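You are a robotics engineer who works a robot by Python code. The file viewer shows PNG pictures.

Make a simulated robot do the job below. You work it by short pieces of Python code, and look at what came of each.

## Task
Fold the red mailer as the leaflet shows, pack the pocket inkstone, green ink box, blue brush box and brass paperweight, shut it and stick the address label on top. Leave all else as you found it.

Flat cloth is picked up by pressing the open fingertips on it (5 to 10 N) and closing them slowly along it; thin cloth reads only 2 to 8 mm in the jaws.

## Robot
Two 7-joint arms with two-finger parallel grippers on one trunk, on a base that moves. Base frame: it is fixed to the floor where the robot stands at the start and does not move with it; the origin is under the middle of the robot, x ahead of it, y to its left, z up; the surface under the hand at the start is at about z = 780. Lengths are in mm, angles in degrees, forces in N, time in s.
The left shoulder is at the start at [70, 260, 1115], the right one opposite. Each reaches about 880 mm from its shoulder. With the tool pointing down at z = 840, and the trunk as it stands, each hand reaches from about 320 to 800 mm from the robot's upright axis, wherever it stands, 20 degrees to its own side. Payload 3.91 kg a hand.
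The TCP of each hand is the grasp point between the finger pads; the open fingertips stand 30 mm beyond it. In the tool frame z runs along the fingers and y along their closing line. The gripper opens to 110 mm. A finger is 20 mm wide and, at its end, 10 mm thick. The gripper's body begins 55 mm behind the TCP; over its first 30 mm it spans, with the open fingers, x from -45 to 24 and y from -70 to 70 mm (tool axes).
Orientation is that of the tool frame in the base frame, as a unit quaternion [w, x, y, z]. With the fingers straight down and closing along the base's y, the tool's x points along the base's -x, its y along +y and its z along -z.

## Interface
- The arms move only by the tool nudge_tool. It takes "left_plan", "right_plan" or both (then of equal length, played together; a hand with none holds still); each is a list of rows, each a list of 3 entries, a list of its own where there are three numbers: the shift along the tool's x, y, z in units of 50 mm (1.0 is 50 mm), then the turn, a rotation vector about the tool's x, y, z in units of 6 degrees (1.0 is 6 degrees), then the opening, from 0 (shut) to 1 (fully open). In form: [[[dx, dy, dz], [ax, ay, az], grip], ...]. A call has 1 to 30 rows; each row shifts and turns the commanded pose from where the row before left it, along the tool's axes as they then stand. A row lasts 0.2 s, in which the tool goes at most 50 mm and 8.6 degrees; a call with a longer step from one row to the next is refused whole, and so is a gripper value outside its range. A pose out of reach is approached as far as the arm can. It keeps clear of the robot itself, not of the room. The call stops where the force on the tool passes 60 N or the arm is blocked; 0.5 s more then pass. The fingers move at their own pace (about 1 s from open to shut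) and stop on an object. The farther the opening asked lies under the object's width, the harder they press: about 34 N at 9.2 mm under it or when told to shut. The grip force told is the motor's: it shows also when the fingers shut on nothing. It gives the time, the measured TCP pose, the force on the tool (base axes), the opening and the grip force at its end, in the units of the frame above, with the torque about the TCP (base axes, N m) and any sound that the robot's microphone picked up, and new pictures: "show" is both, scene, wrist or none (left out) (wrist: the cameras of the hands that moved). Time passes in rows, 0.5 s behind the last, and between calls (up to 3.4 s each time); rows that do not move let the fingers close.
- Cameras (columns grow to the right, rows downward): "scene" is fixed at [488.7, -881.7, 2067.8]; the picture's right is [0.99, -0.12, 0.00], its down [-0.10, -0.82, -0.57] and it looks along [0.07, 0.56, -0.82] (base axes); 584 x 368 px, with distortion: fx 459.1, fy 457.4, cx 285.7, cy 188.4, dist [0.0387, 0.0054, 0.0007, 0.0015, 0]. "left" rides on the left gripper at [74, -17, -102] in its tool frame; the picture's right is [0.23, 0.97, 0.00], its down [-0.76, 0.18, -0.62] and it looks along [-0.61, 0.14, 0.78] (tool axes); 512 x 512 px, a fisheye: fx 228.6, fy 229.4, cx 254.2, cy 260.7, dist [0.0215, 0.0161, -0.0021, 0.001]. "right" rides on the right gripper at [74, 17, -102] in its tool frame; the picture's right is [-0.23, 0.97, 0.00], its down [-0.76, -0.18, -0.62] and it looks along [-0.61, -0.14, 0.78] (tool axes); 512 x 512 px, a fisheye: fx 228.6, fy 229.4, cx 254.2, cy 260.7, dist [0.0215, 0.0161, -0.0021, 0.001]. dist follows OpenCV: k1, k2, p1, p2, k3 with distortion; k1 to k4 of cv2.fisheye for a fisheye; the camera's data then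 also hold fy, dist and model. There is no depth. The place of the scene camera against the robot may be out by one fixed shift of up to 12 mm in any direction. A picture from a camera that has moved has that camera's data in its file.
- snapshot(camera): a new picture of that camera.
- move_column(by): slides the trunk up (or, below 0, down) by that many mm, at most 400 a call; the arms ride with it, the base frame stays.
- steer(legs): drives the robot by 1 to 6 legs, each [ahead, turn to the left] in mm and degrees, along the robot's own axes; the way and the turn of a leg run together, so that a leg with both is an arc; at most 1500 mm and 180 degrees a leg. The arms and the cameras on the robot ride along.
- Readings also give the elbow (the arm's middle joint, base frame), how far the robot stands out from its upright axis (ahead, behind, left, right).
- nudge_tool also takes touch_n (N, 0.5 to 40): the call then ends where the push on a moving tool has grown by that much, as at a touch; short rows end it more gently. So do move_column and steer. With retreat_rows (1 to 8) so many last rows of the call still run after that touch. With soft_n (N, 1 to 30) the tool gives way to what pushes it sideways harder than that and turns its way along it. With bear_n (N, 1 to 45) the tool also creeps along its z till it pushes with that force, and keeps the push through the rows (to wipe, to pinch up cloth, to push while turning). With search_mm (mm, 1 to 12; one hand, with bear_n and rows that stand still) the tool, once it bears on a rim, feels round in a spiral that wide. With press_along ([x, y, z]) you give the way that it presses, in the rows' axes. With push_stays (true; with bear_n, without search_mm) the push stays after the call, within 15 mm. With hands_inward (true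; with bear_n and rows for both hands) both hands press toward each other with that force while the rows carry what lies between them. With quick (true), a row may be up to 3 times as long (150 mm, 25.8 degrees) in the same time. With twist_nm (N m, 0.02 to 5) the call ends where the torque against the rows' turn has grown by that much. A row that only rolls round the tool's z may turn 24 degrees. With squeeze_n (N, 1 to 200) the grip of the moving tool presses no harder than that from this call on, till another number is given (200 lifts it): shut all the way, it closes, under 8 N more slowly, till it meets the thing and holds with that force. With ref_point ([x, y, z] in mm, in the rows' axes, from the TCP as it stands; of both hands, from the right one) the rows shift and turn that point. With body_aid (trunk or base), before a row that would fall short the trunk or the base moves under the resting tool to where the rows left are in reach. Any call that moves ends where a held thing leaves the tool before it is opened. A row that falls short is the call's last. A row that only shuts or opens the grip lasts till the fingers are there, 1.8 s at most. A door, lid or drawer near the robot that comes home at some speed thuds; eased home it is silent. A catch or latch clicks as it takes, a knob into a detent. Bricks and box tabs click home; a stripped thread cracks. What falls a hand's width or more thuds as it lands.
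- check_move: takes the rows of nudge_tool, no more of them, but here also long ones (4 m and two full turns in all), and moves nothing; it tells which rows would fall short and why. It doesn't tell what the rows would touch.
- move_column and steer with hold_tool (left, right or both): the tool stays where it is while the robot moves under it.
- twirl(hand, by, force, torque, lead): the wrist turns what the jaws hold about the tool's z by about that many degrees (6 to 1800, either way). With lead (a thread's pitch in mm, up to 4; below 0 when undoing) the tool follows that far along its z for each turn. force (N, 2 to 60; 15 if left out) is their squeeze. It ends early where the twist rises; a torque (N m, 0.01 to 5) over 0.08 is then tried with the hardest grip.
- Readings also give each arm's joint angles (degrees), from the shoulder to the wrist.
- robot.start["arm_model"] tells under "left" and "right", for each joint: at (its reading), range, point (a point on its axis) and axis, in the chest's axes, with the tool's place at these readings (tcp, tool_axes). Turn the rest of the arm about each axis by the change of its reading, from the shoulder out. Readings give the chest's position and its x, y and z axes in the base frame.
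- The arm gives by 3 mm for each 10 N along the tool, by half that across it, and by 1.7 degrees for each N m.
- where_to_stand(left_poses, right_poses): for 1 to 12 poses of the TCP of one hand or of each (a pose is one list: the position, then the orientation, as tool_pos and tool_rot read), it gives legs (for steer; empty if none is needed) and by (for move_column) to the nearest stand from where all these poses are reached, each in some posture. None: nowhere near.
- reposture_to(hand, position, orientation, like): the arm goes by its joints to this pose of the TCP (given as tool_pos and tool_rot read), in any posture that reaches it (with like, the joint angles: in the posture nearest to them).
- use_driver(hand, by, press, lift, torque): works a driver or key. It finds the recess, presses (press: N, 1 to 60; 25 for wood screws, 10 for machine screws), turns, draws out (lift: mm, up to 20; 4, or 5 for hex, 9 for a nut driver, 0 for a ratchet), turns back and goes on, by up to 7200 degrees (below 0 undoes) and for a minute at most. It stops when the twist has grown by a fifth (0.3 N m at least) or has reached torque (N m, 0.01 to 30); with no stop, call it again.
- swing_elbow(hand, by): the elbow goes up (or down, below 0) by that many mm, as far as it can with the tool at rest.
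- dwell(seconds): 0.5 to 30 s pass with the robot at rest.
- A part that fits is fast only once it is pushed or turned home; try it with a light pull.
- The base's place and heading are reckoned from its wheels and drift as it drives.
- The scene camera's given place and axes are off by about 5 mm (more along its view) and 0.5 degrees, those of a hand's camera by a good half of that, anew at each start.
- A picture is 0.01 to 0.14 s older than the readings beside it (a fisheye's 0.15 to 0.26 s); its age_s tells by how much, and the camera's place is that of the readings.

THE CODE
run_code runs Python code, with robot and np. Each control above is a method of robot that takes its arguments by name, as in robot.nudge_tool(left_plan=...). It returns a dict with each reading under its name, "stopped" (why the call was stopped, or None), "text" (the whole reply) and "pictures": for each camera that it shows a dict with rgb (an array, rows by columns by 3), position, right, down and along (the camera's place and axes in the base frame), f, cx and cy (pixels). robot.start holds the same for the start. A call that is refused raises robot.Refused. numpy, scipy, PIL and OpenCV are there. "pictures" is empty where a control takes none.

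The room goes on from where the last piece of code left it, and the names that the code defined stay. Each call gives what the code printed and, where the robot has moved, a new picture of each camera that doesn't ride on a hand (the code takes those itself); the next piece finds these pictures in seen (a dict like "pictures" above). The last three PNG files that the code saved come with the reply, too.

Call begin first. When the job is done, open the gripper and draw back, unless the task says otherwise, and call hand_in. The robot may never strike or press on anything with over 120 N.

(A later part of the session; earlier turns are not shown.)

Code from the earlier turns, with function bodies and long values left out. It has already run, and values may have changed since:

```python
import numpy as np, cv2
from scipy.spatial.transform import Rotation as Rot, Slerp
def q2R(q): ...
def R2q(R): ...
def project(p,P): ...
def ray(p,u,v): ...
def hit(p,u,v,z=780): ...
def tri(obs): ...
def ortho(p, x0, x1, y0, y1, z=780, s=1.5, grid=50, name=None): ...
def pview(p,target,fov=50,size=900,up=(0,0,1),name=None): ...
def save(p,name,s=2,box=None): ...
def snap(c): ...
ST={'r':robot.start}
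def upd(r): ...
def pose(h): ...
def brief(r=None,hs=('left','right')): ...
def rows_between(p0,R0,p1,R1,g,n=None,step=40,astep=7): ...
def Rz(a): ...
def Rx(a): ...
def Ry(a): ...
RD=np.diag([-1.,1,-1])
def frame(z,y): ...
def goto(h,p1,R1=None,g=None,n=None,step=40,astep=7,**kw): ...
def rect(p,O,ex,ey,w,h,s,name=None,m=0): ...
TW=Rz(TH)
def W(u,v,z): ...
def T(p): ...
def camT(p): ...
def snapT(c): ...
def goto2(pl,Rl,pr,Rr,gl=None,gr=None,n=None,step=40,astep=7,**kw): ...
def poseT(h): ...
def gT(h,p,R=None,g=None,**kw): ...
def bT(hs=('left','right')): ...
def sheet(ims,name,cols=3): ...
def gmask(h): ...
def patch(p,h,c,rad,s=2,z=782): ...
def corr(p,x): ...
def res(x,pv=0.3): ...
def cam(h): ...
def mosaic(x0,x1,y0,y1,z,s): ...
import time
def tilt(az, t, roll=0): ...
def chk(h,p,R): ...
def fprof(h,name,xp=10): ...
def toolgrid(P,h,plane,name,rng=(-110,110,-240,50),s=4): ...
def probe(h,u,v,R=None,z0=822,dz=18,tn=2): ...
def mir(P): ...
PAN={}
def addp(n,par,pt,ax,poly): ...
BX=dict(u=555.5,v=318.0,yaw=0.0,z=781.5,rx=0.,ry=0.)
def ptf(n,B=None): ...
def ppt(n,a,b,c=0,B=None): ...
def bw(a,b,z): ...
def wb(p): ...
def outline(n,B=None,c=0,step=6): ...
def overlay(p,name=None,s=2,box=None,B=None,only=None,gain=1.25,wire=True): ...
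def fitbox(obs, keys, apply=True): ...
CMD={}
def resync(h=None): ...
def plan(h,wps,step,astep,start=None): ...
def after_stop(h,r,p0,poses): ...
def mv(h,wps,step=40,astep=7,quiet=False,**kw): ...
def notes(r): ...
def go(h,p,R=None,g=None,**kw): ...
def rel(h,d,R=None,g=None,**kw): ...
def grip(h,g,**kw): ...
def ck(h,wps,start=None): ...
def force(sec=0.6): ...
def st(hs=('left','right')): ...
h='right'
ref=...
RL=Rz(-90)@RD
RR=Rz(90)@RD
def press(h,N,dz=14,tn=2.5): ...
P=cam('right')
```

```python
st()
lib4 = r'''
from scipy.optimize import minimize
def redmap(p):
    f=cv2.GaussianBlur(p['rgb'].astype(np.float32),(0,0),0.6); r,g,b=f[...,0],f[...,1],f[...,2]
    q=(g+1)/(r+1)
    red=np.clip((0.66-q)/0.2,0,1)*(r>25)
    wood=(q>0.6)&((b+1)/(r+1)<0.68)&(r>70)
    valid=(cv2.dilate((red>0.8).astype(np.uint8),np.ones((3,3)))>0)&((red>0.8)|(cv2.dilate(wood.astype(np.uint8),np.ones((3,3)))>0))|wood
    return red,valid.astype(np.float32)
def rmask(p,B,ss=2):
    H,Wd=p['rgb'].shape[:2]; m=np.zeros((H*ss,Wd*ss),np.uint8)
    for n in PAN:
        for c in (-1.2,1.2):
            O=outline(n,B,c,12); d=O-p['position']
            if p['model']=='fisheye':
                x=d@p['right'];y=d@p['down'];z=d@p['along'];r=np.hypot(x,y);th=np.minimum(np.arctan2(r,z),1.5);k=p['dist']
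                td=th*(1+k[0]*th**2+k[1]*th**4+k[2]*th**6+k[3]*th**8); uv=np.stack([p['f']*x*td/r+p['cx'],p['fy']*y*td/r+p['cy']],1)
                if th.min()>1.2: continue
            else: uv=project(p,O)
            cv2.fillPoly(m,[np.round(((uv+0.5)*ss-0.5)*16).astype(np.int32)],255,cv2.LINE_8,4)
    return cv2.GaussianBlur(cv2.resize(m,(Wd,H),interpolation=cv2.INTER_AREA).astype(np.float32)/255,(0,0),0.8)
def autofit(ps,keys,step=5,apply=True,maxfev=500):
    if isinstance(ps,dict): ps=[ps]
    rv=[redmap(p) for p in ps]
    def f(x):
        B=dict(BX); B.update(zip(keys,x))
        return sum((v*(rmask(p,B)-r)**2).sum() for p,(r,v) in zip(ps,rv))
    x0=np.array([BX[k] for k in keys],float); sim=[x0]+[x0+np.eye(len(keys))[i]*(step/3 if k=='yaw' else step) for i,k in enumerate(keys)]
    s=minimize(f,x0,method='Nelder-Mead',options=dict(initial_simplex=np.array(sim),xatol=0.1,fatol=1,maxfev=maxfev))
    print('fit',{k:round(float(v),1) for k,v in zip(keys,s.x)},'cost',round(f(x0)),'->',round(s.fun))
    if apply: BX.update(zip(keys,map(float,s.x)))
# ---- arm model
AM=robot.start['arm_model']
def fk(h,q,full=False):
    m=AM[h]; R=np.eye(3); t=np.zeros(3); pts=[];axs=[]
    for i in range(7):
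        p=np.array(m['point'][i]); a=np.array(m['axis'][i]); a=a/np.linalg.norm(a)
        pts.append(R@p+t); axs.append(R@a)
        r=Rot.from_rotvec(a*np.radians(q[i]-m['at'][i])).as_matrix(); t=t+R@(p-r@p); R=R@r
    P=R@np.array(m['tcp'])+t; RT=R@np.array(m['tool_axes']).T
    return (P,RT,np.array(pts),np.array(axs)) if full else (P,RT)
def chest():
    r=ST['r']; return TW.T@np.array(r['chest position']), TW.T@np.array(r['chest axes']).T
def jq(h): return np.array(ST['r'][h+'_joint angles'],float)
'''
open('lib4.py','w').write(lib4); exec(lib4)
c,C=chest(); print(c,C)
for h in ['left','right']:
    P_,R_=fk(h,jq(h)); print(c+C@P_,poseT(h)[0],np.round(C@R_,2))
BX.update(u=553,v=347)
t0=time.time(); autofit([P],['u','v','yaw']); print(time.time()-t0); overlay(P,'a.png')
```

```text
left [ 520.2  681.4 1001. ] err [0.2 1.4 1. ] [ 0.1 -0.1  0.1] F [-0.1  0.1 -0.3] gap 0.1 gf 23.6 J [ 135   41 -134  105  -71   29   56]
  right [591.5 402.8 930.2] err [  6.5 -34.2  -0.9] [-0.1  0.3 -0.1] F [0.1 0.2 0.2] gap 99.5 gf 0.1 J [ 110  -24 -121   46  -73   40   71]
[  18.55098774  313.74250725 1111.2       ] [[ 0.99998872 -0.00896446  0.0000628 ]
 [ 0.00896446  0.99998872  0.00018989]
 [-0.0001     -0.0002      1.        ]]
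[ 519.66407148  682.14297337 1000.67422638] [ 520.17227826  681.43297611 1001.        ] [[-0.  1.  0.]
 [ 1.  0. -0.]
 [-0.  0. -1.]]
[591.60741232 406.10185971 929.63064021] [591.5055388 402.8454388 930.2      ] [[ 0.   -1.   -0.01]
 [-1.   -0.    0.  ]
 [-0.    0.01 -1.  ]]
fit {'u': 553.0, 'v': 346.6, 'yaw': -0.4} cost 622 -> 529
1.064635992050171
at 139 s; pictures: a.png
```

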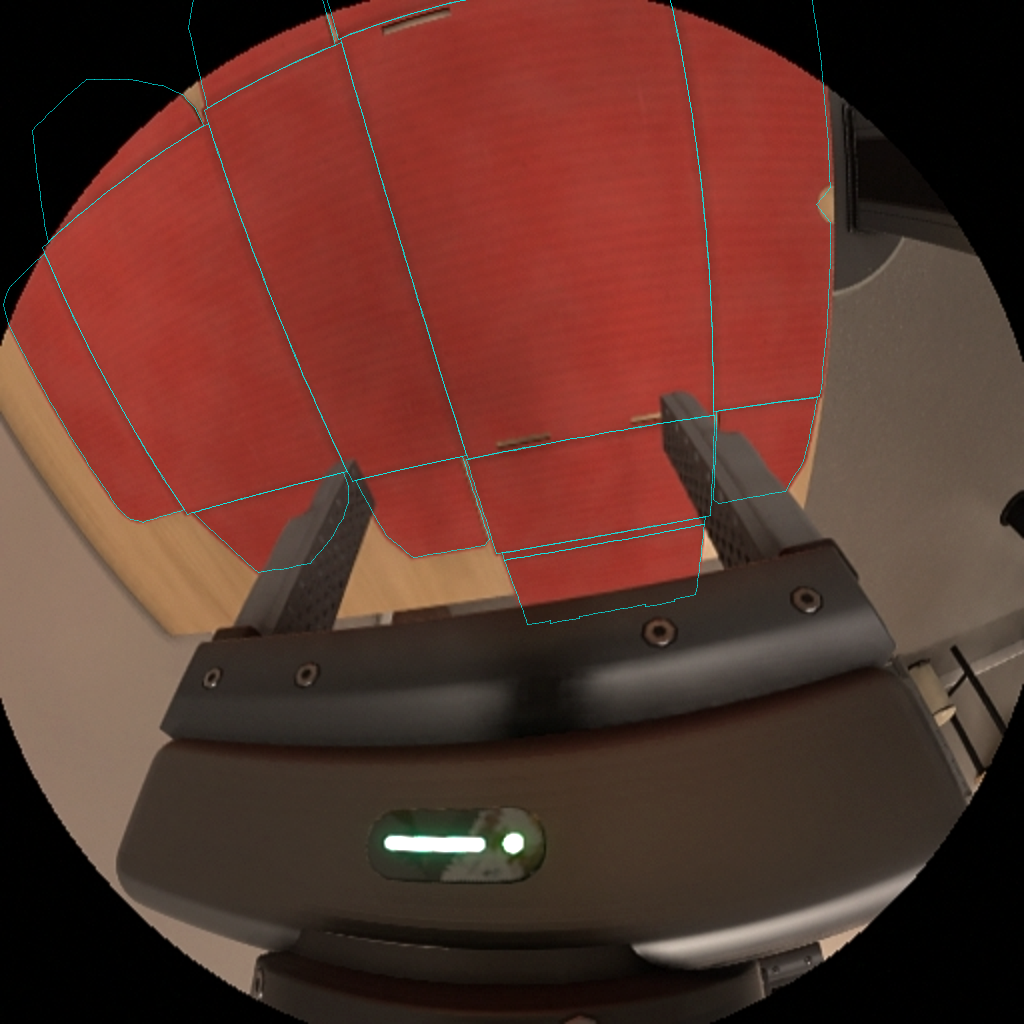

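```python
resync('right'); go('right',[560,150,950],RR); st(['right'])
def sync(h,n=4):
    # set the tracked command to the mean of some readings
    es=[];ers=[]
    for i in range(n):
        mv(h,[(CMD[h][0]+[0,0,1.5],),(CMD[h][0],)]); p,R=poseT(h); es.append(p)
    CMD[h]=(np.mean(es,0),poseT(h)[1])
sync('right'); st(['right'])
mv('left',[([613,347,900],RL,0.9),([613,347,820],)])
press('left',5)
r=rel('left',[-28,90,0],step=5,bear_n=7); st(['left']); print(r['text'][:300])
resync('left')
rel('left',[0,0,120],step=15)
BX['u']-=28; BX['v']+=90
force(.5); P=cam('left'); P2=cam('right'); autofit([P,P2],['u','v','yaw'],step=10); overlay(P,'a.png'); overlay(P2,'b.png'); st()
```

```text
right [559.8 150.6 949.1] err [-0.2  0.6 -0.9] [ 0.5 -0.2  0.1] F [ 1.6 -0.3  0.8] gap 99.5 gf 0.1 J [ 118   19 -117   98  -69   24   78]
  right [560.8 150.3 948. ] err [ 0.4 -0.7 -0.3] [0. 0. 0.] F [-0.5 -0.8 -0.2] gap 99.5 gf 0.1 J [ 118   19 -117   98  -69   24   77]
  >> stopped in row 8 (left hand) : the force on the tool changed by as much as was asked; the commanded pose now lies on the row's line, as far along as the tool got
  left [613.8 346.9 812.9] err [ 0.8 -0.1  1.9] [ 0.2 -0.   0.1] F [0.4 1.1 5. ] gap 99.1 gf 0.1 J [ 102   -6 -126   67  -59   24   75]
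  left [583.7 435.7 812.5] err [-1.3 -1.3  1.5] [0.1 0.1 0.3] F [ 1.4 -2.8  4.7] gap 99.2 gf 0.0 J [ 104    9 -124   86  -59   16   77]
t: 154.4
left_tool_pos: [417.4, 596.9, 812.5]
left_tool_rot: [-0.001, 0.583, 0.812, 0.0]
left_wrist_force: [2.2, -2.2, 4.7]
left_moment: [-0.15, 0.23, 0.11]
left_finger_gap: 99.2
left_gripper_force: 0.0
left_joint angles: [103.6, 9.2, -124.1, 85.8, -59.0, 15.6, 76.7]
left_elbow: [241.8, 720.9, 1184.
fit {'u': 545.6, 'v': 371.8, 'yaw': -1.5} cost 27020 -> 1651
  left [586.  435.6 931.2] err [ 2.3 -0.  -1.3] [ 0.  -0.3 -0.3] F [-0.3 -0.1  0.1] gap 99.4 gf 0.0 J [ 116   10 -120   88  -66   26   76]
  right [561.4 151.1 946.5] err [ 1.1 -0.  -1.8] [0.2 0.1 0. ] F [-0.2 -0.4 -0.3] gap 99.5 gf 0.0 J [ 118   19 -117   98  -69   24   78]
at 157 s; pictures: scene, a.png, b.png
```

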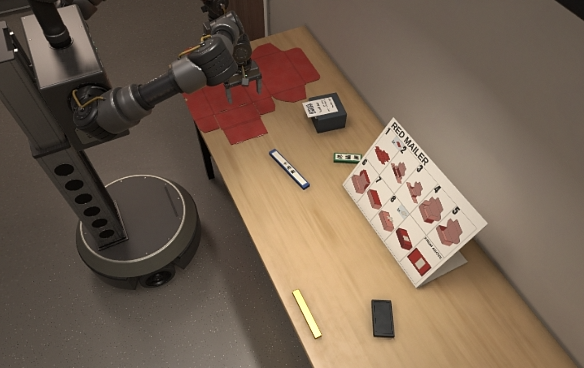

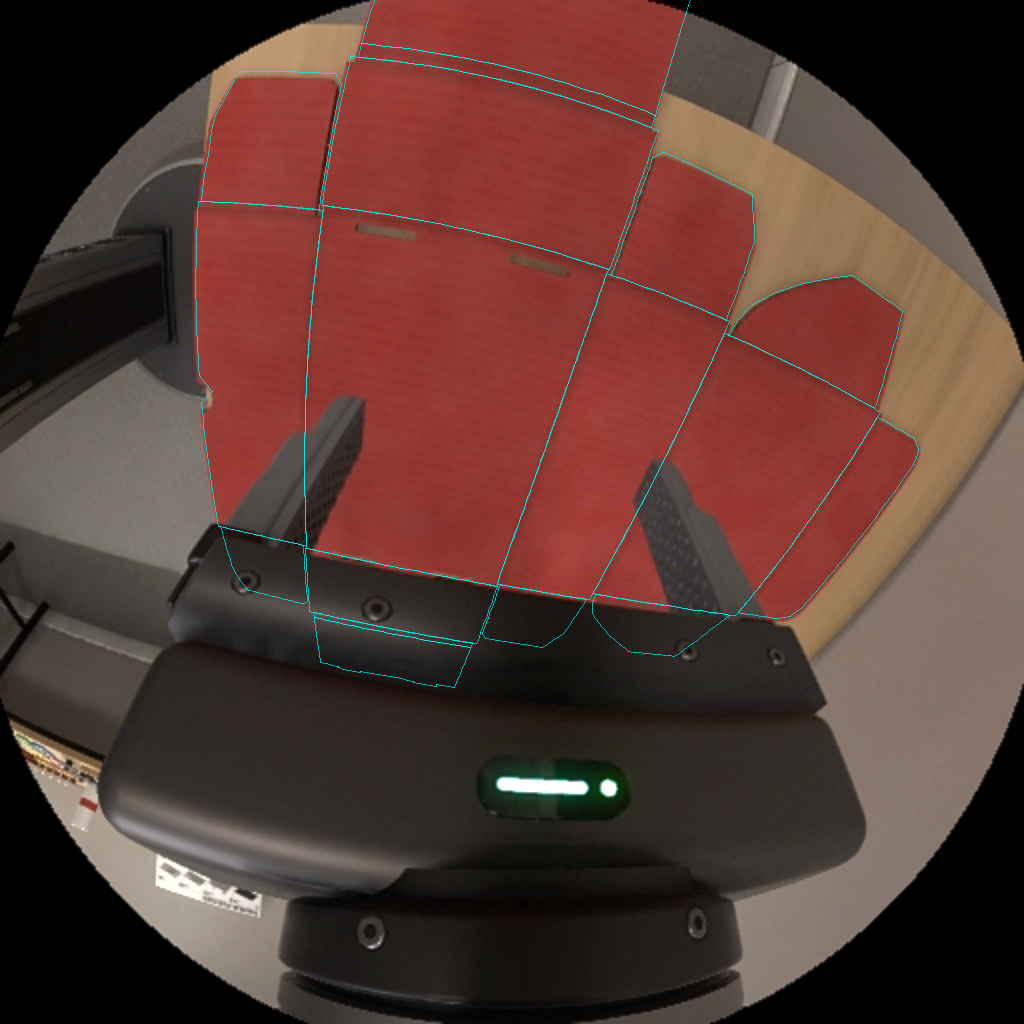

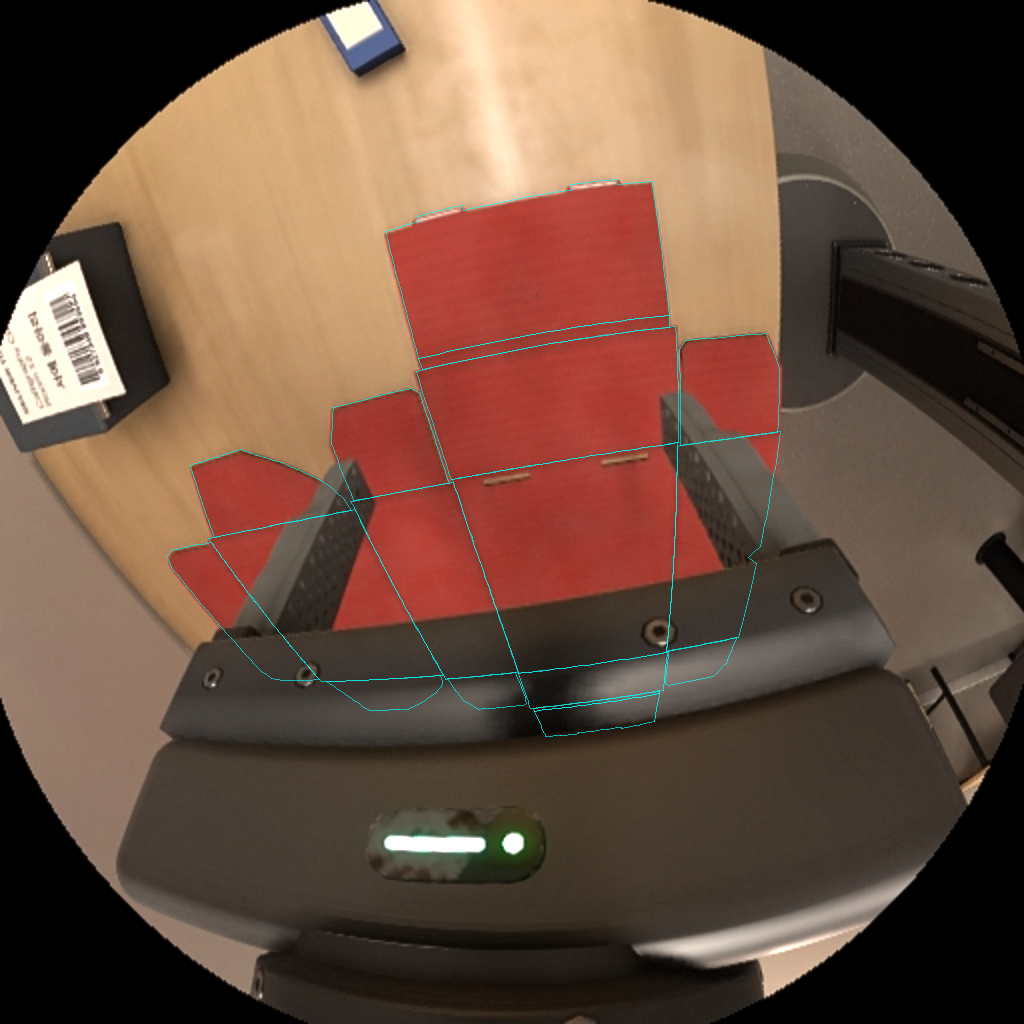

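```python
Y=BX['yaw']
mv('left',[(bw(0,40,860),Rz(Y)@RL),(bw(0,40,820),)]); press('left',12)
mv('right',[(bw(0,-312,860),Rz(Y)@RR,0),(bw(0,-312,817),)]); press('right',1.5,tn=2)
r=rel('right',Rz(Y)@[0,10,0],step=1.0,bear_n=1.5); resync('right'); force(); st()
```

```text
>> stopped in row 6 (left hand) : the force on the tool changed by as much as was asked; the commanded pose now lies on the row's line, as far along as the tool got
  left [547.8 413.1 813.7] err [1.2 1.3 5.9] [ 0.   0.  -0.1] F [-3.3  0.3 11.7] gap 99.4 gf 0.1 J [ 104    8 -122   93  -60   12   82]
  >> stopped in row 7 (right hand) : the force on the tool changed by as much as was asked; the commanded pose now lies on the row's line, as far along as the tool got
  right [536.9  60.1 809.5] err [-0.6  0.2  0. ] [ 0.1 -0.1 -0.1] F [-2.1  0.4  2. ] gap 0.0 gf 26.6 J [ 105   31 -124  104  -62    6   73]
  left [547.5 413.5 814.1] err [0.9 1.7 6.3] [ 0.   0.  -0.1] F [-0.2  0.2  3.4] gap 99.4 gf 0.1 J [ 104    8 -122   93  -60   12   82]
  right [536.8  69.5 811.7] err [0. 0. 0.] [0. 0. 0.] F [-0.1 -3.   0.9] gap 0.0 gf 26.7 J [ 104   30 -123  104  -62    6   74]
at 170 s; pictures: scene
```

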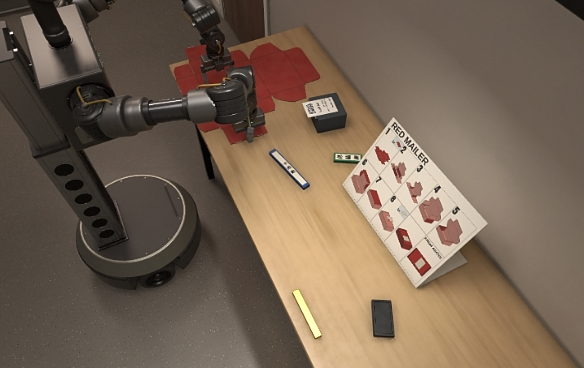

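```python
def hold(h,N,n=6):
    r=mv(h,[(CMD[h][0],None,None,n)],bear_n=N,push_stays=True); resync(h); return r
hold('left',12); force(); st()
r=rel('right',[0,0,12],step=0.8,bear_n=4,press_along=[-1,0,0]); print(r['text'][:200]); resync('right'); force(); st()
P=cam('left'); P2=cam('right'); overlay(P,'a.png'); overlay(P2,'b.png')
```

```text
>> left_still pressing with : 12
  >> left_still pressing with : 12
  left [547.5 413.5 814. ] err [0. 0. 0.] [0. 0. 0.] F [-1.3  0.2 12.3] gap 99.4 gf 0.2 J [ 103    8 -122   93  -60   12   82]
  right [536.4  69.5 811.8] err [-0.3 -0.   0.1] [ 0.1 -0.1 -0. ] F [ 0.8 -2.1 -0.3] gap 0.0 gf 26.6 J [ 104   30 -123  104  -62    6   74]
  >> left_still pressing with : 12
t: 175.1
left_tool_pos: [390.0, 564.6, 814.0]
left_tool_rot: [0.001, 0.597, 0.802, 0.0]
left_wrist_force: [-0.8, -1.2, 11.3]
left_still pressing with: 12
left_moment: [-0.06, 0.11, 0.02]
left_finger_g
  >> left_still pressing with : 12
  left [547.6 413.6 814. ] err [0.  0.1 0. ] [-0.1 -0.1  0. ] F [-1.1 -0.1 11.8] gap 99.4 gf 0.0 J [ 103    8 -122   93  -60   12   82]
  right [536.9  71.3 821.5] err [-0.2 -0.2  0.1] [0. 0. 0.] F [ 0.2 -0.1  0.1] gap 0.0 gf 26.9 J [ 106   30 -122  104  -63    7   74]
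at 176 s; pictures: scene, a.png, b.png
```

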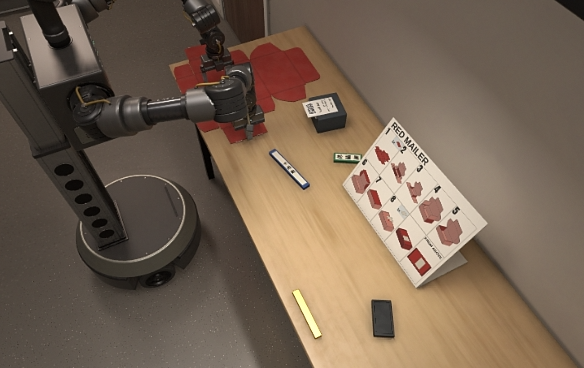

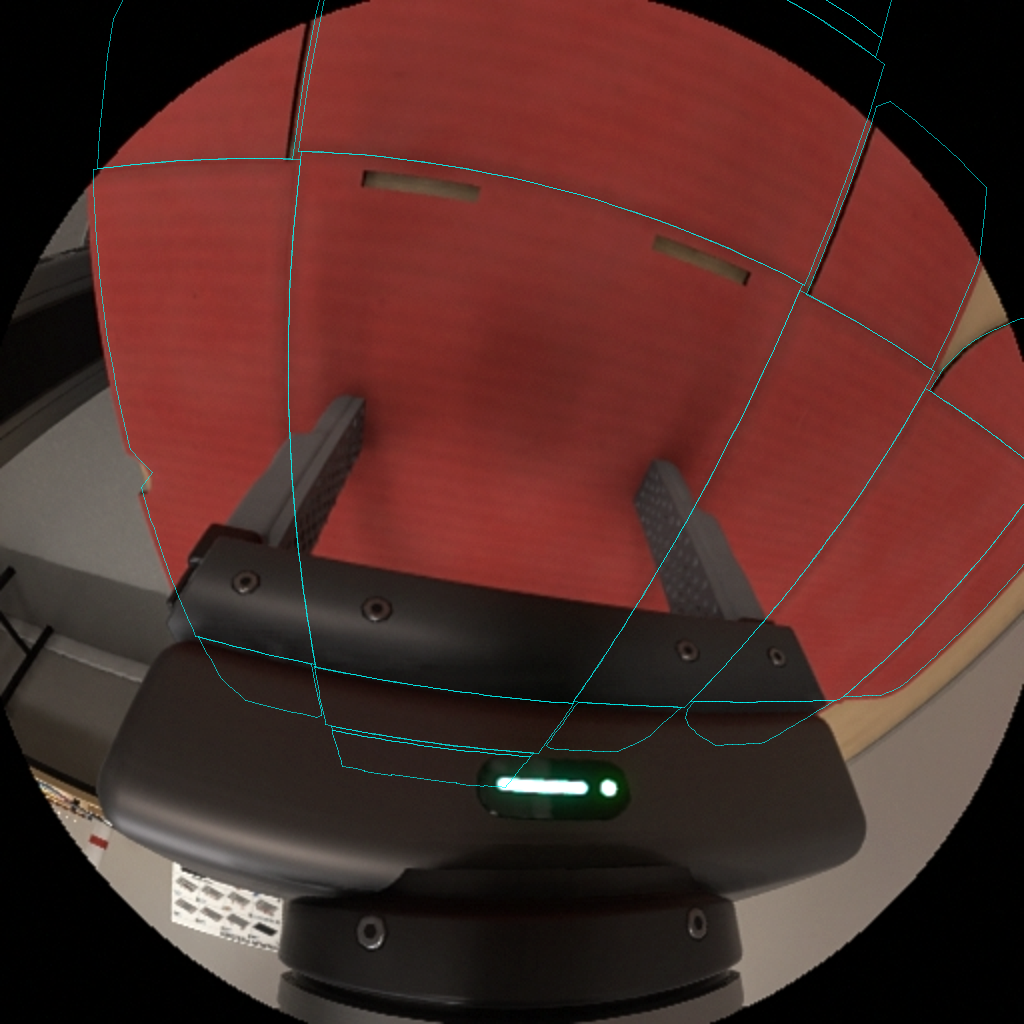

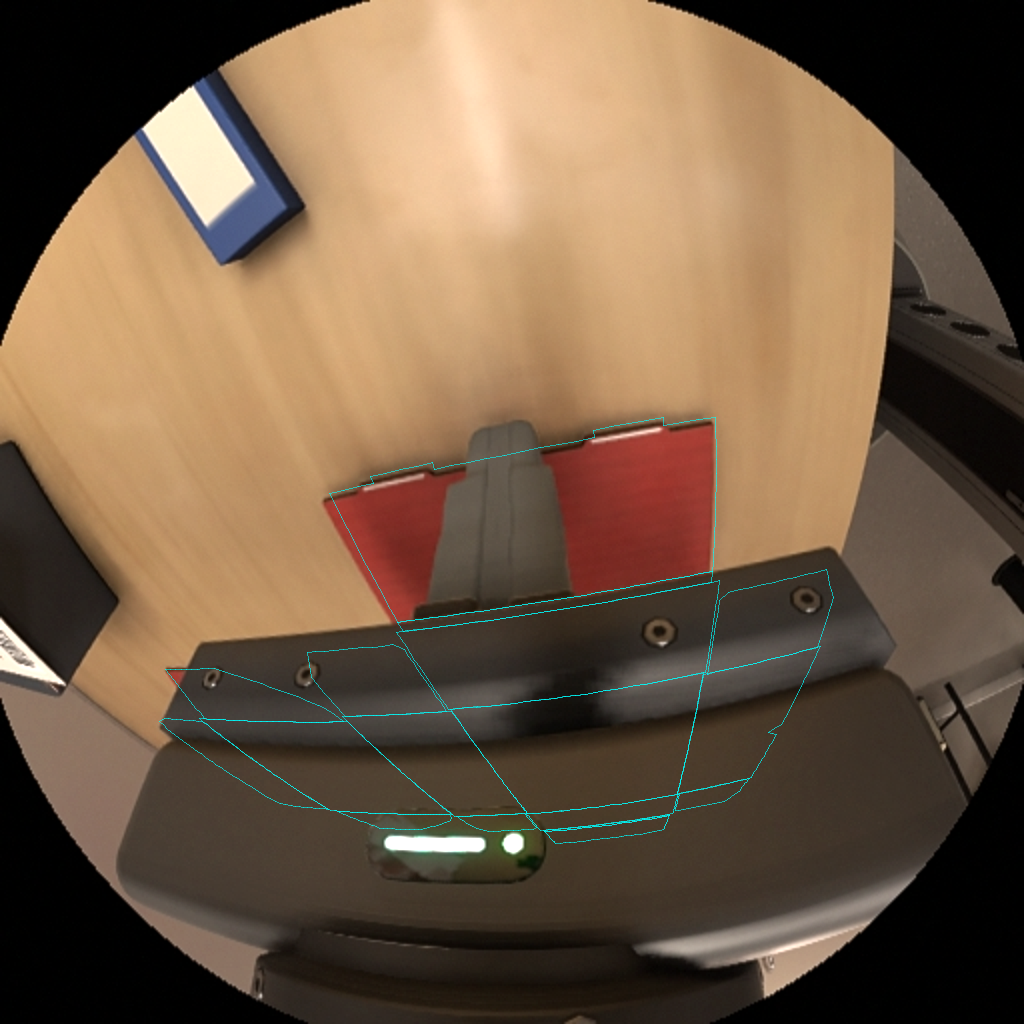

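```python
mv('right',[(bw(0,-308,822),),(bw(0,-308,815),)]); press('right',1.5,tn=2)
rel('right',[0,0,0.7]); force(); st()
r=mv('right',[(CMD['right'][0],None,None,5)],bear_n=4,press_along=[-1,0,0],push_stays=True); resync('right'); force(); st()
r=rel('right',[0,0,12],step=0.8,bear_n=4,press_along=[-1,0,0],push_stays=True); resync('right'); force(); st()
P2=cam('right'); overlay(P2,'b.png')
```

```text
>> left_still pressing with : 12
  >> left_still pressing with : 12
  >> stopped in row 6 (right hand) : the force on the tool changed by as much as was asked; the commanded pose now lies on the row's line, as far along as the tool got
  >> left_still pressing with : 12
  >> left_still pressing with : 12
  >> left_still pressing with : 12
  right [538.9  64.4 809.8] err [1.2 0.4 0.1] [-0.1 -0.1 -0. ] F [ 0.5 -0.5  1. ] gap 0.0 gf 26.6 J [ 104   30 -123  104  -62    6   73]
  >> left_still pressing with : 12
  >> left_still pressing with : 12
  left [547.6 413.6 814. ] err [0.  0.1 0. ] [-0.1 -0.1  0. ] F [-1.3  0.2 12.1] gap 99.4 gf 0.0 J [ 103    8 -122   93  -60   12   82]
  right [539.2  63.7 810.3] err [ 1.5 -0.2 -0.1] [0. 0. 0.] F [-0.3 -0.3 -0.5] gap 0.0 gf 26.7 J [ 104   31 -123  104  -62    6   73]
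  >> left_still pressing with : 12
  >> right_still pressing with : 4
  >> left_still pressing with : 12
  >> right_still pressing with : 4
  left [547.5 413.6 814. ] err [-0.1  0.1  0. ] [0. 0. 0.] F [-1.1  0.9 11.8] gap 99.4 gf 0.0 J [ 103    8 -122   93  -60   12   82]
  right [538.8  70.1 810.6] err [-0.3  0.2  0. ] [-0.3 -0.  -0.3] F [ 0.1 -3.1 -0.3] gap 0.0 gf 26.2 J [ 104   30 -122  103  -63    6   74]
  >> left_still pressing with : 12
  >> right_still pressing with : 4
  >> left_still pressing with : 12
  >> right_still pressing with : 4
  left [547.5 413.7 814. ] err [-0.   0.2  0. ] [0. 0. 0.] F [-1.   0.7 12.3] gap 99.4 gf 0.0 J [ 103    8 -122   93  -60   12   82]
  right [539.3  71.  822.1] err [0.  0.  0.1] [-0.1  0.1 -0. ] F [-0.6 -3.5  0.1] gap 0.0 gf 26.6 J [ 105   30 -122  104  -64    7   74]
at 187 s; pictures: scene, b.png
```

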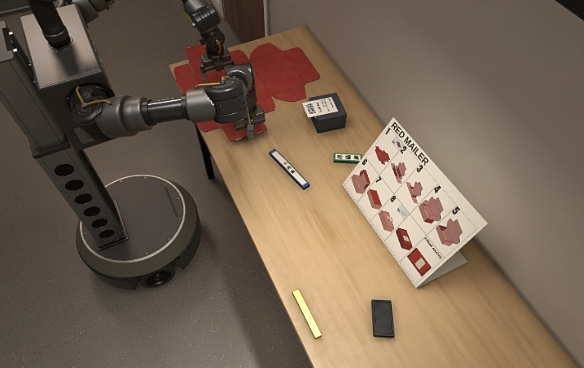

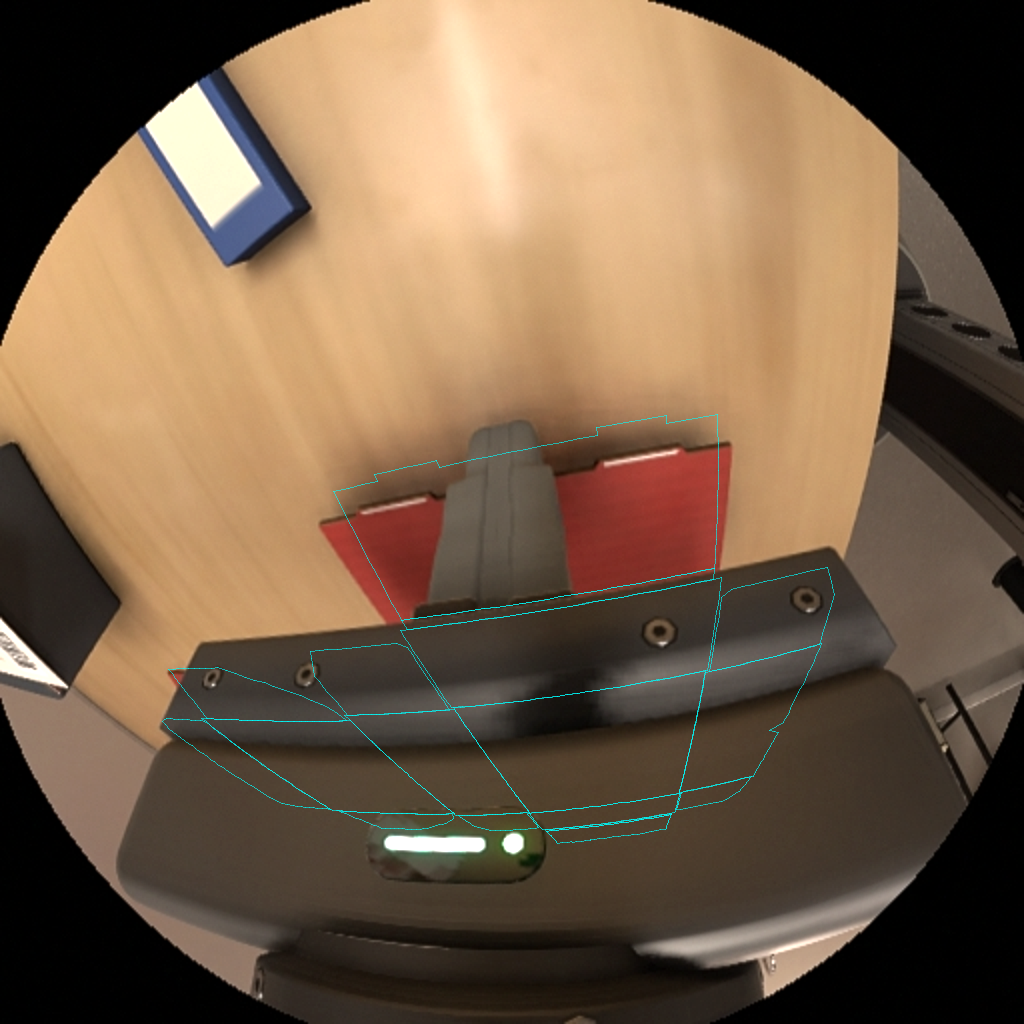

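```python
def notes(r):
    for k in r:
        if k not in robot.start and 'joints allow' not in k and 'mean force' not in k and 'still pressing' not in k and not k.startswith('stopped in'): print('  >>',k,':',r[k])
rel('right',[0,0,-9],step=2); rel('right',[0,-10,0]); resync('right'); rel('right',[0,0,100])
rel('left',[0,0,25]); resync('left')
mv('left',[(bw(35,85,835),None,0.3),(bw(35,85,818),)]); press('left',4); hold('left',14)
RB=Rz(180)@RD
mv('right',[(bw(-185,-70,900),Rz(Y)@RB,0)]); st()
P=cam('right'); autofit([P,cam('left')],['u','v','yaw'],step=2)
mv('right',[(bw(-178,-70,815),),(bw(-178,-70,795),)],step=10); st()
P=cam('right'); overlay(P,'a.png')
```

```text
left [582.8 455.  811.6] err [ 0.1 -0.9  1. ] [0. 0. 0.] F [-1.5  1.   3.9] gap 32.9 gf 0.1 J [ 103   12 -123   87  -60   14   73]
  left [582.8 455.  811.5] err [0. 0. 0.] [0. 0. 0.] F [-1.3  2.1 14.3] gap 32.4 gf 0.1 J [ 103   12 -123   87  -60   14   73]
  right [357.5 308.7 898.1] err [-1.3  2.1 -1.9] [-0.1  0.   0.1] F [-0.5  0.2 -0.5] gap 0.0 gf 26.2 J [ 115   -3 -105  125  -63   11   40]
fit {'u': 546.3, 'v': 373.4, 'yaw': -1.9} cost 3433 -> 3236
  left [582.8 455.  811.5] err [0. 0. 0.] [0. 0. 0.] F [-1.9  1.8 13.4] gap 32.4 gf 0.0 J [ 103   12 -123   87  -60   14   73]
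  right [365.4 310.5 792.8] err [-0.8  1.2 -2.2] [ 0.1 -0.  -0. ] F [0.2 0.  0. ] gap 0.0 gf 26.4 J [ 102   -7 -116  119  -61   -2   35]
at 204 s; pictures: scene, a.png
```

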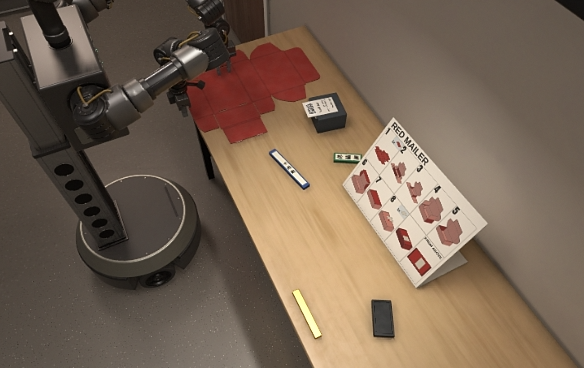

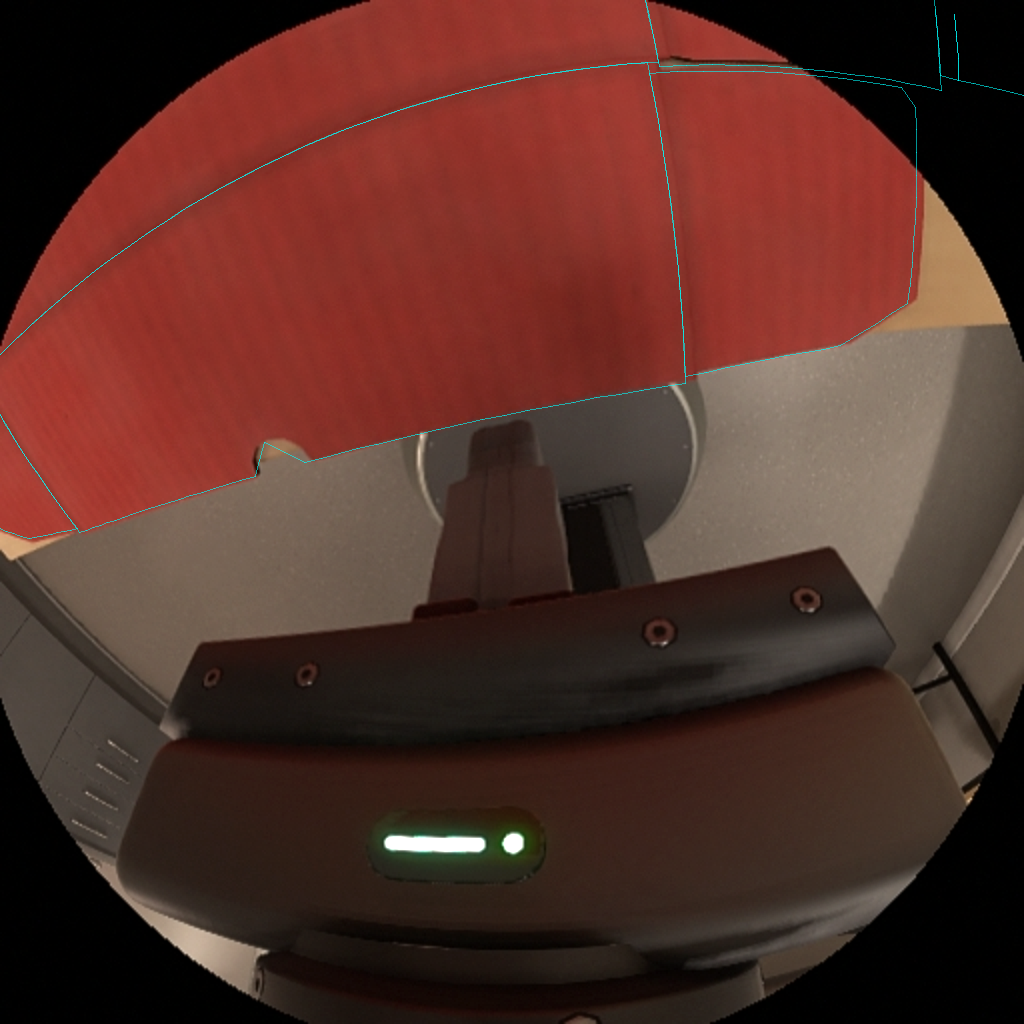

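```python
Y=BX['yaw']
r=mv('right',[(CMD['right'][0],None,None,8)],bear_n=5,press_along=[1,0,0],push_stays=True); resync('right'); force(); st()
p0=CMD['right'][0].copy(); print(wb(p0))
def arc(p0,dirn,L,a0,a1,n):
    return [(p0+np.array(dirn)*L*(np.cos(np.radians(a0))-np.cos(np.radians(a)))+np.array([0,0,L*(np.sin(np.radians(a))-np.sin(np.radians(a0)))]),None,None,1) for a in np.linspace(a0,a1,n+1)[1:]]
r=mv('right',arc(p0,Rz(Y)@[1,0,0],80.5,0,18,14),bear_n=5,press_along=[1,0,0],push_stays=True); resync('right'); force(); st(); print(wb(CMD['right'][0]))
BX['F']=18; P=cam('right'); autofit([P],['F']); overlay(P,'a.png')
```

```text
left [583.  454.9 811.5] err [ 0.2 -0.1  0. ] [-0.  -0.2  0. ] F [-0.1  1.3 13.7] gap 32.4 gf 0.1 J [ 103   12 -123   87  -60   14   73]
  right [375.2 308.5 794.6] err [ 0.5 -2.1  0.7] [0.  0.1 0. ] F [-3.3 -0.3 -0. ] gap 0.0 gf 26.1 J [ 102   -6 -116  118  -60   -1   32]
[-169.41952517  -68.42740673  793.9       ]
  left [584.3 455.3 813.2] err [1.5 0.3 1.7] [-0.  -0.2  0.3] F [ 1.2 -0.3 14.7] gap 32.5 gf 0.1 J [ 103   12 -123   87  -60   14   73]
  right [384.4 309.5 819.2] err [ 1.4 -0.   0.8] [0. 0. 0.] F [-0.1 -0.1 -0.2] gap 0.0 gf 26.9 J [ 105   -5 -114  118  -61    2   32]
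[-161.07360996  -69.11711641  818.4       ]
fit {'F': 1.0} cost 5922 -> 5219
at 210 s; pictures: scene, a.png
```

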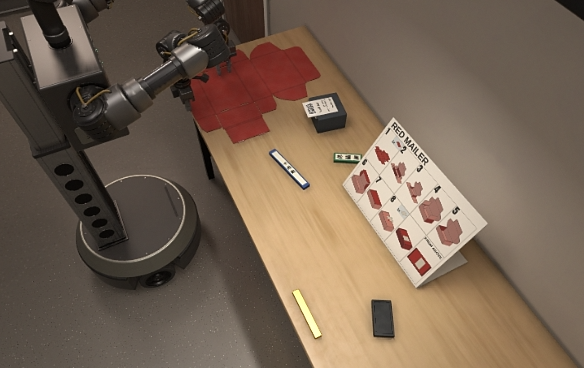

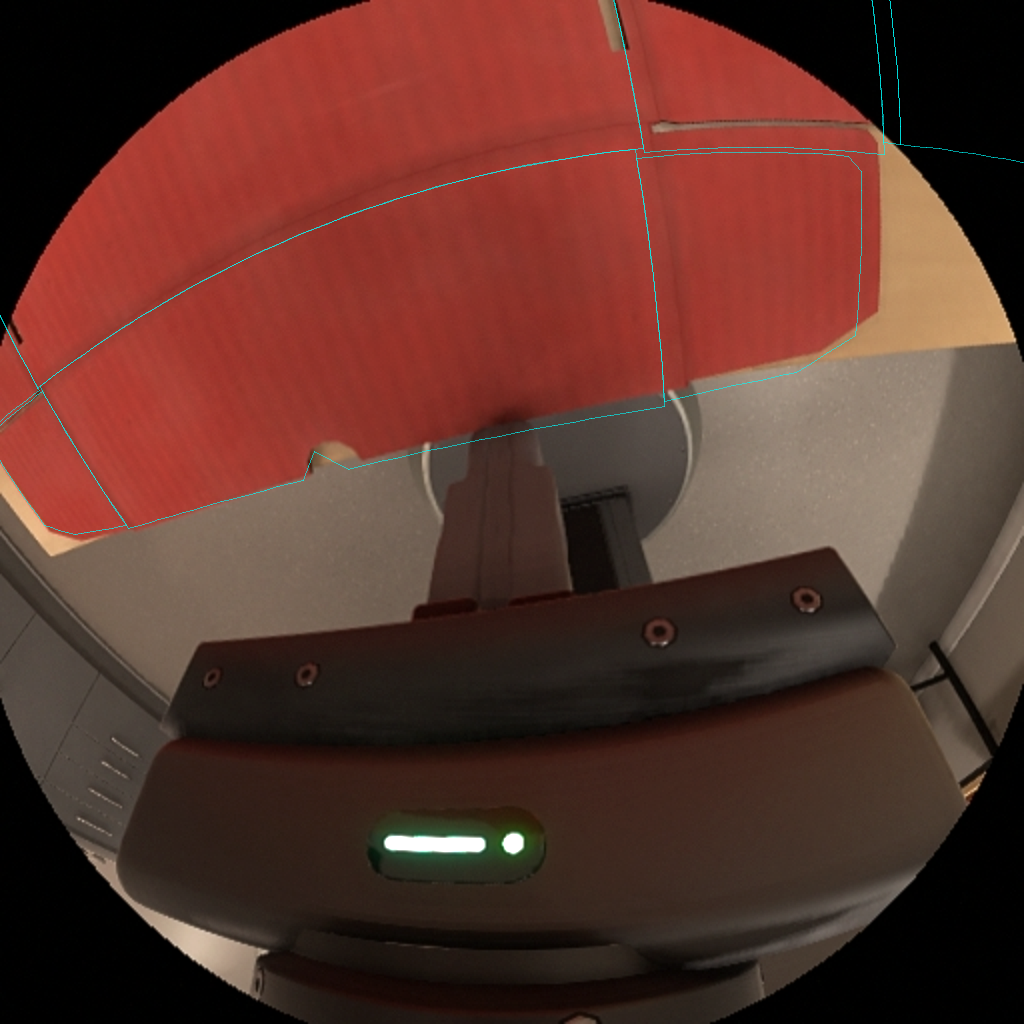

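```python
rel('right',[-20,0,0]); rel('right',[0,0,60]); rel('left',[0,0,50]); resync('left')
LB=Rz(-180)@RD
mv('left',[(bw(45,50,900),Rz(-135)@RD,1.0),(bw(45,50,900),LB)]); force()
BX['F']=0; P=cam('right'); P2=cam('left'); autofit([P,P2],['u','v','yaw'],step=5); overlay(P2,'a.png')
Y=BX['yaw']
mv('left',[(bw(45,50,850),Rz(Y)@LB),(bw(45,50,818),)]); press('left',4); hold('left',16); force(); st(); print(ST['r']['left_moment'])
```

```text
fit {'u': 548.8, 'v': 369.9, 'yaw': 0.0} cost 5960 -> 3106
  left [593.7 417.  812.9] err [-0.2 -2.9  3. ] [-0.  -0.2 -0.1] F [1.1 0.1 5.2] gap 109.9 gf 0.0 J [ 104    5 -127   82  -56   18  -13]
  left [593.7 417.  812.8] err [0. 0. 0.] [0. 0. 0.] F [ 0.9  0.7 15.4] gap 109.9 gf 0.2 J [ 104    5 -127   82  -56   18  -13]
  right [364.9 309.8 875.9] err [ 1.8  0.2 -2.5] [-0.1  0.  -0.1] F [ 0.1 -0.3 -0. ] gap 0.0 gf 26.5 J [ 111   -4 -107  124  -64    8   38]
[-0.1, 0.03, 0.0]
at 225 s; pictures: scene, a.png
```

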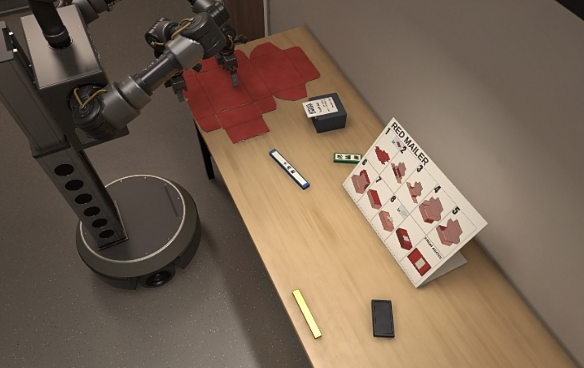

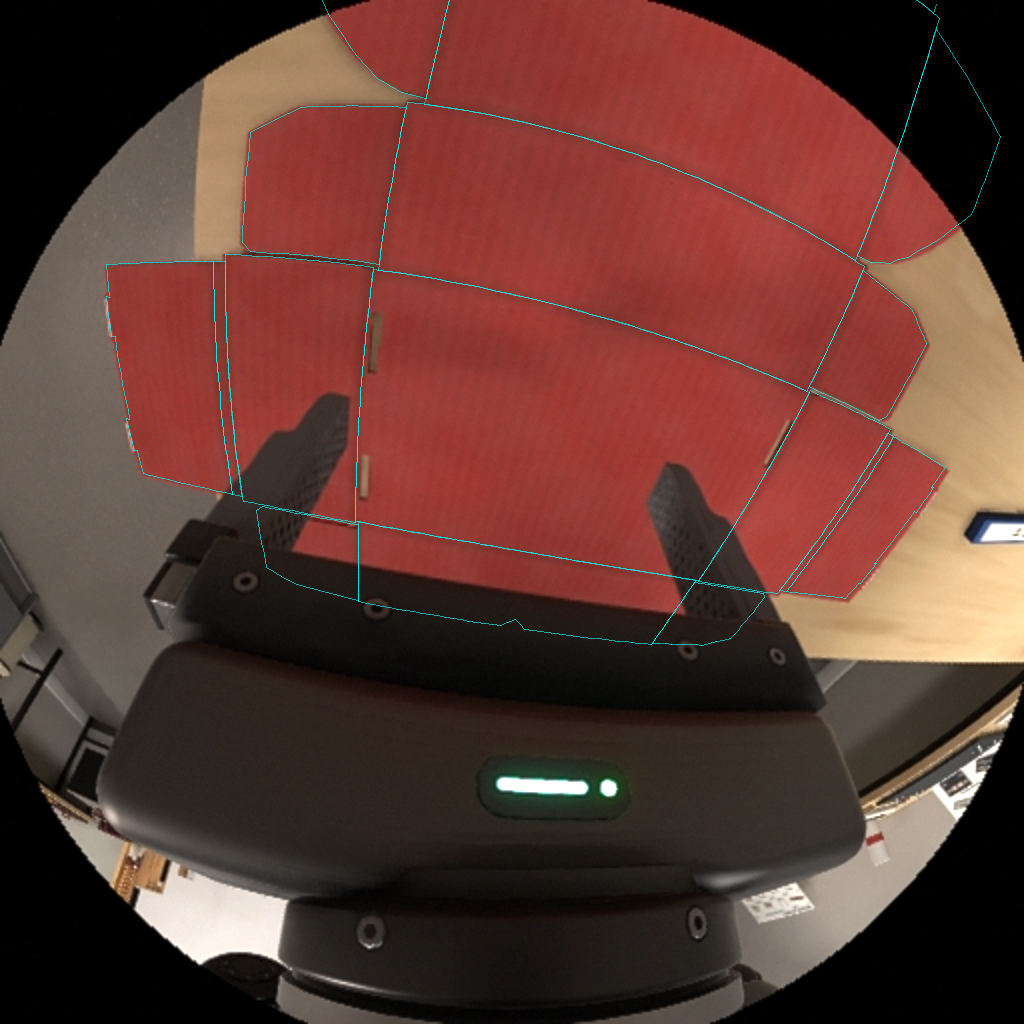

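```python
go('right',[380,220,900],RB)
r=rel('left',[-36,0,0],step=2,bear_n=16,push_stays=True); resync('left'); st(); force()
P=cam('right'); P2=cam('left'); BX['u']-=20; autofit([P,P2],['u','v','yaw'],step=10); overlay(P,'a.png')
```

```text
left [560.  418.2 813.9] err [0. 0. 0.] [0. 0. 0.] F [ 5.   1.5 14.7] gap 109.8 gf 0.0 J [ 105    8 -124   92  -57   13   -7]
  right [381.7 219.9 899.3] err [ 1.7 -0.1 -0.7] [-0.3  0.1 -0.1] F [ 0.4  0.7 -0.2] gap 0.0 gf 26.4 J [ 114   11 -108  133  -65    9   31]
fit {'u': 526.1, 'v': 369.5, 'yaw': 0.3} cost 3075 -> 2228
at 230 s; pictures: scene, a.png
```

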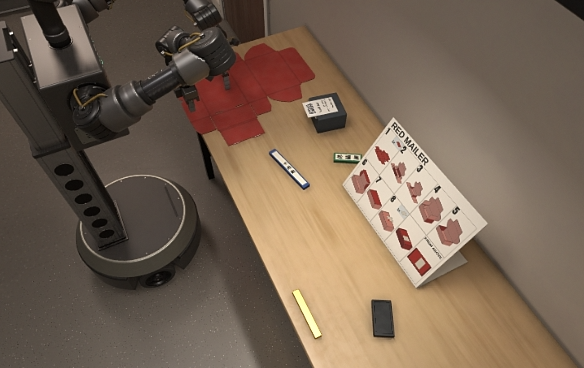

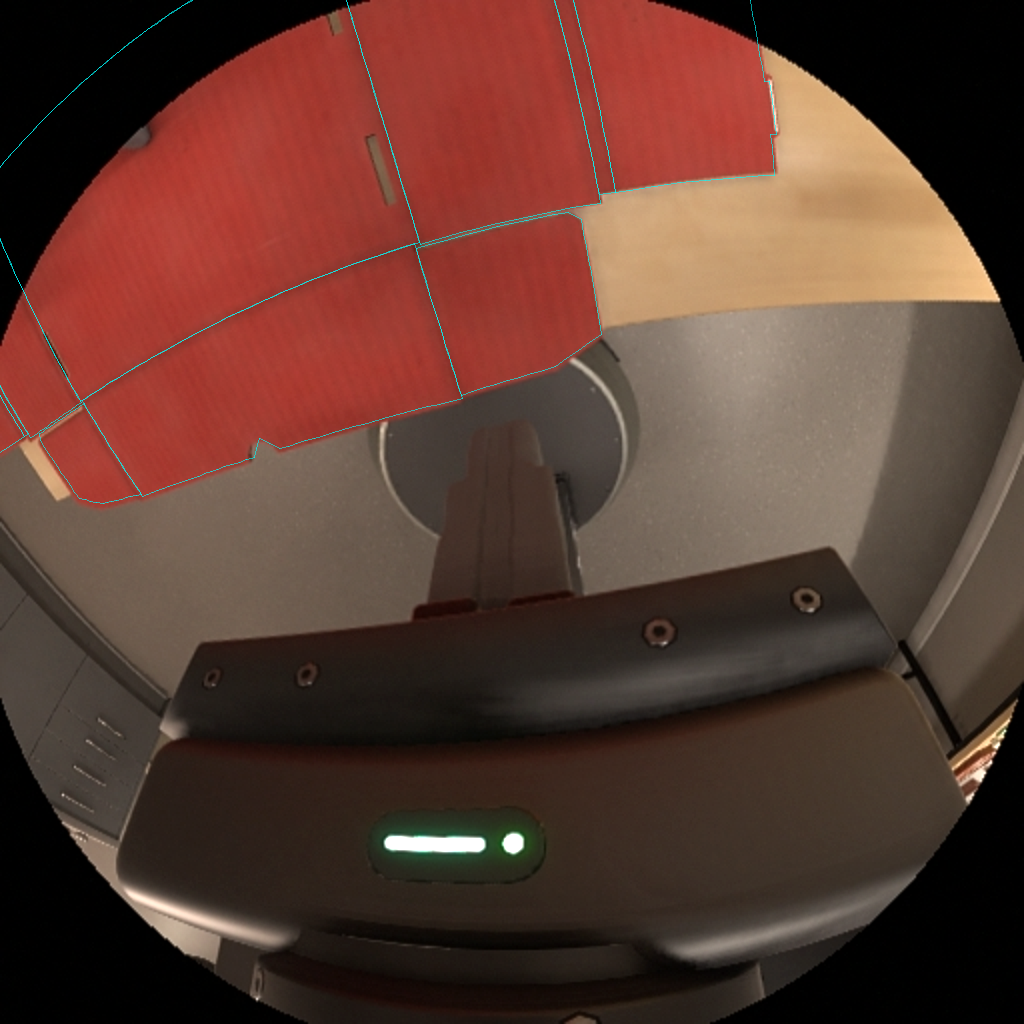

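```python
Y=BX['yaw']
def scoop(H,d,L,Rt,s,ths,t=45,xs=1):
    # H: hinge point; d: horizontal unit vector from the free edge toward the hinge; finger's upper face is x=+10*xs
    out=[]; z=np.array([0,0,1.])
    for th in ths:
        a=np.radians(th); e=-d*np.cos(a)+z*np.sin(a); nrm=-d*np.sin(a)-z*np.cos(a)  # outer normal
        if th<=90-t: C=H+L*e+1.5*nrm; out.append(C-Rt@np.array([10*xs,0,30-s]))
        else: C=H+(L-s)*e+1.5*nrm; out.append(C-Rt@np.array([10*xs,0,30]))
    return out
Rt=tilt(Y,45); HF=bw(-79,-60,781.5); dF=Rz(Y)@np.array([1.,0,0])
pts=scoop(HF,dF,80.5,Rt,24,[0,20,45,70,90,120])
print(np.round(pts,1))
pre=pts[0]+[-25,0,-3]
print(ck('right',[(pre+[0,-60,80],Rt),(pre,)]+[(p,) for p in pts]))
```

```text
[[355.6 308.5 777.2]
 [360.  308.5 804.8]
 [378.1 308.6 834.5]
 [398.4 308.7 848.2]
 [417.6 308.8 852.1]
 [446.1 309.  845.3]]
right hand would fall short: row 1, 2, 3, 4, 5, 6, 7, 8, 9 (row 1: joint 4 at its end (1 is at the shoulder); short by 11.0 mm and 6.0 degrees; the last pose is in reach with the trunk moved by 50.0 mm; with body_aid the robot looks for a place from which the rows are in reach)
at 230 s; pictures: scene
```

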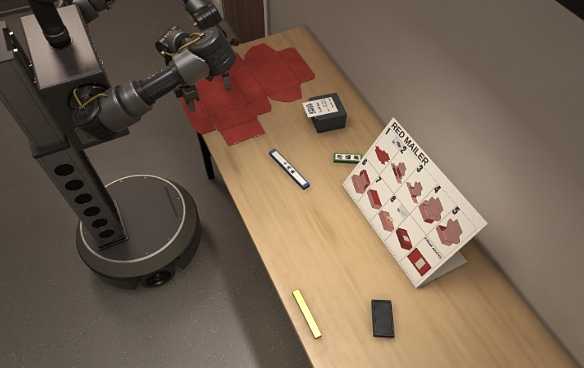

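```python
T0=np.zeros(3)
def poseT(h):
    p,R=pose(h); return TW.T@(p-T0), TW.T@R
def camT(p):
    q=dict(p); q['position']=TW.T@(p['position']-T0)
    for k in ['right','down','along']: q[k]=TW.T@p[k]
    return q
def chest():
    r=ST['r']; return TW.T@(np.array(r['chest position'])-T0), TW.T@np.array(r['chest axes']).T
def reframe(old):
    # the box was at old=(u,v,yaw) and is now fitted at BX: shift the frame so that it is at old again
    global TW,T0
    pb=TW@np.array([BX['u'],BX['v'],0])+T0; TW=TW@Rz(BX['yaw']-old[2]); T0=pb-TW@np.array([old[0],old[1],0])
    BX.update(u=old[0],v=old[1],yaw=old[2]); resync()
def base():
    c,C=chest(); return np.round([c[0],c[1],c[2],np.degrees(np.arctan2(C[1,0],C[0,0]))],1)
rel('left',[0,0,110],step=20); go('right',[470,220,930]); force()
autofit([cam('left'),cam('right')],['u','v','yaw'],step=2); old=(BX['u'],BX['v'],BX['yaw'])
r=upd(robot.steer(legs=[[0,-25],[-150,0],[0,25]])); print(r['stopped'],base()); resync()
go('left',[540,470,950],LB); go('right',[480,220,950],Rz(135)@RD); force()
P=cam('left');P2=cam('right'); autofit([P,P2],['u','v','yaw'],step=6); reframe(old); print(base())
overlay(cam('left'),'a.png')
```

```text
fit {'u': 525.5, 'v': 370.0, 'yaw': 0.3} cost 1925 -> 1829
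None [-116.2  373.3 1113.     0.5]
fit {'u': 525.7, 'v': 373.6, 'yaw': 0.8} cost 2716 -> 1226
[-116.4  375.3 1113.3   -0. ]
at 243 s; pictures: scene, a.png
```

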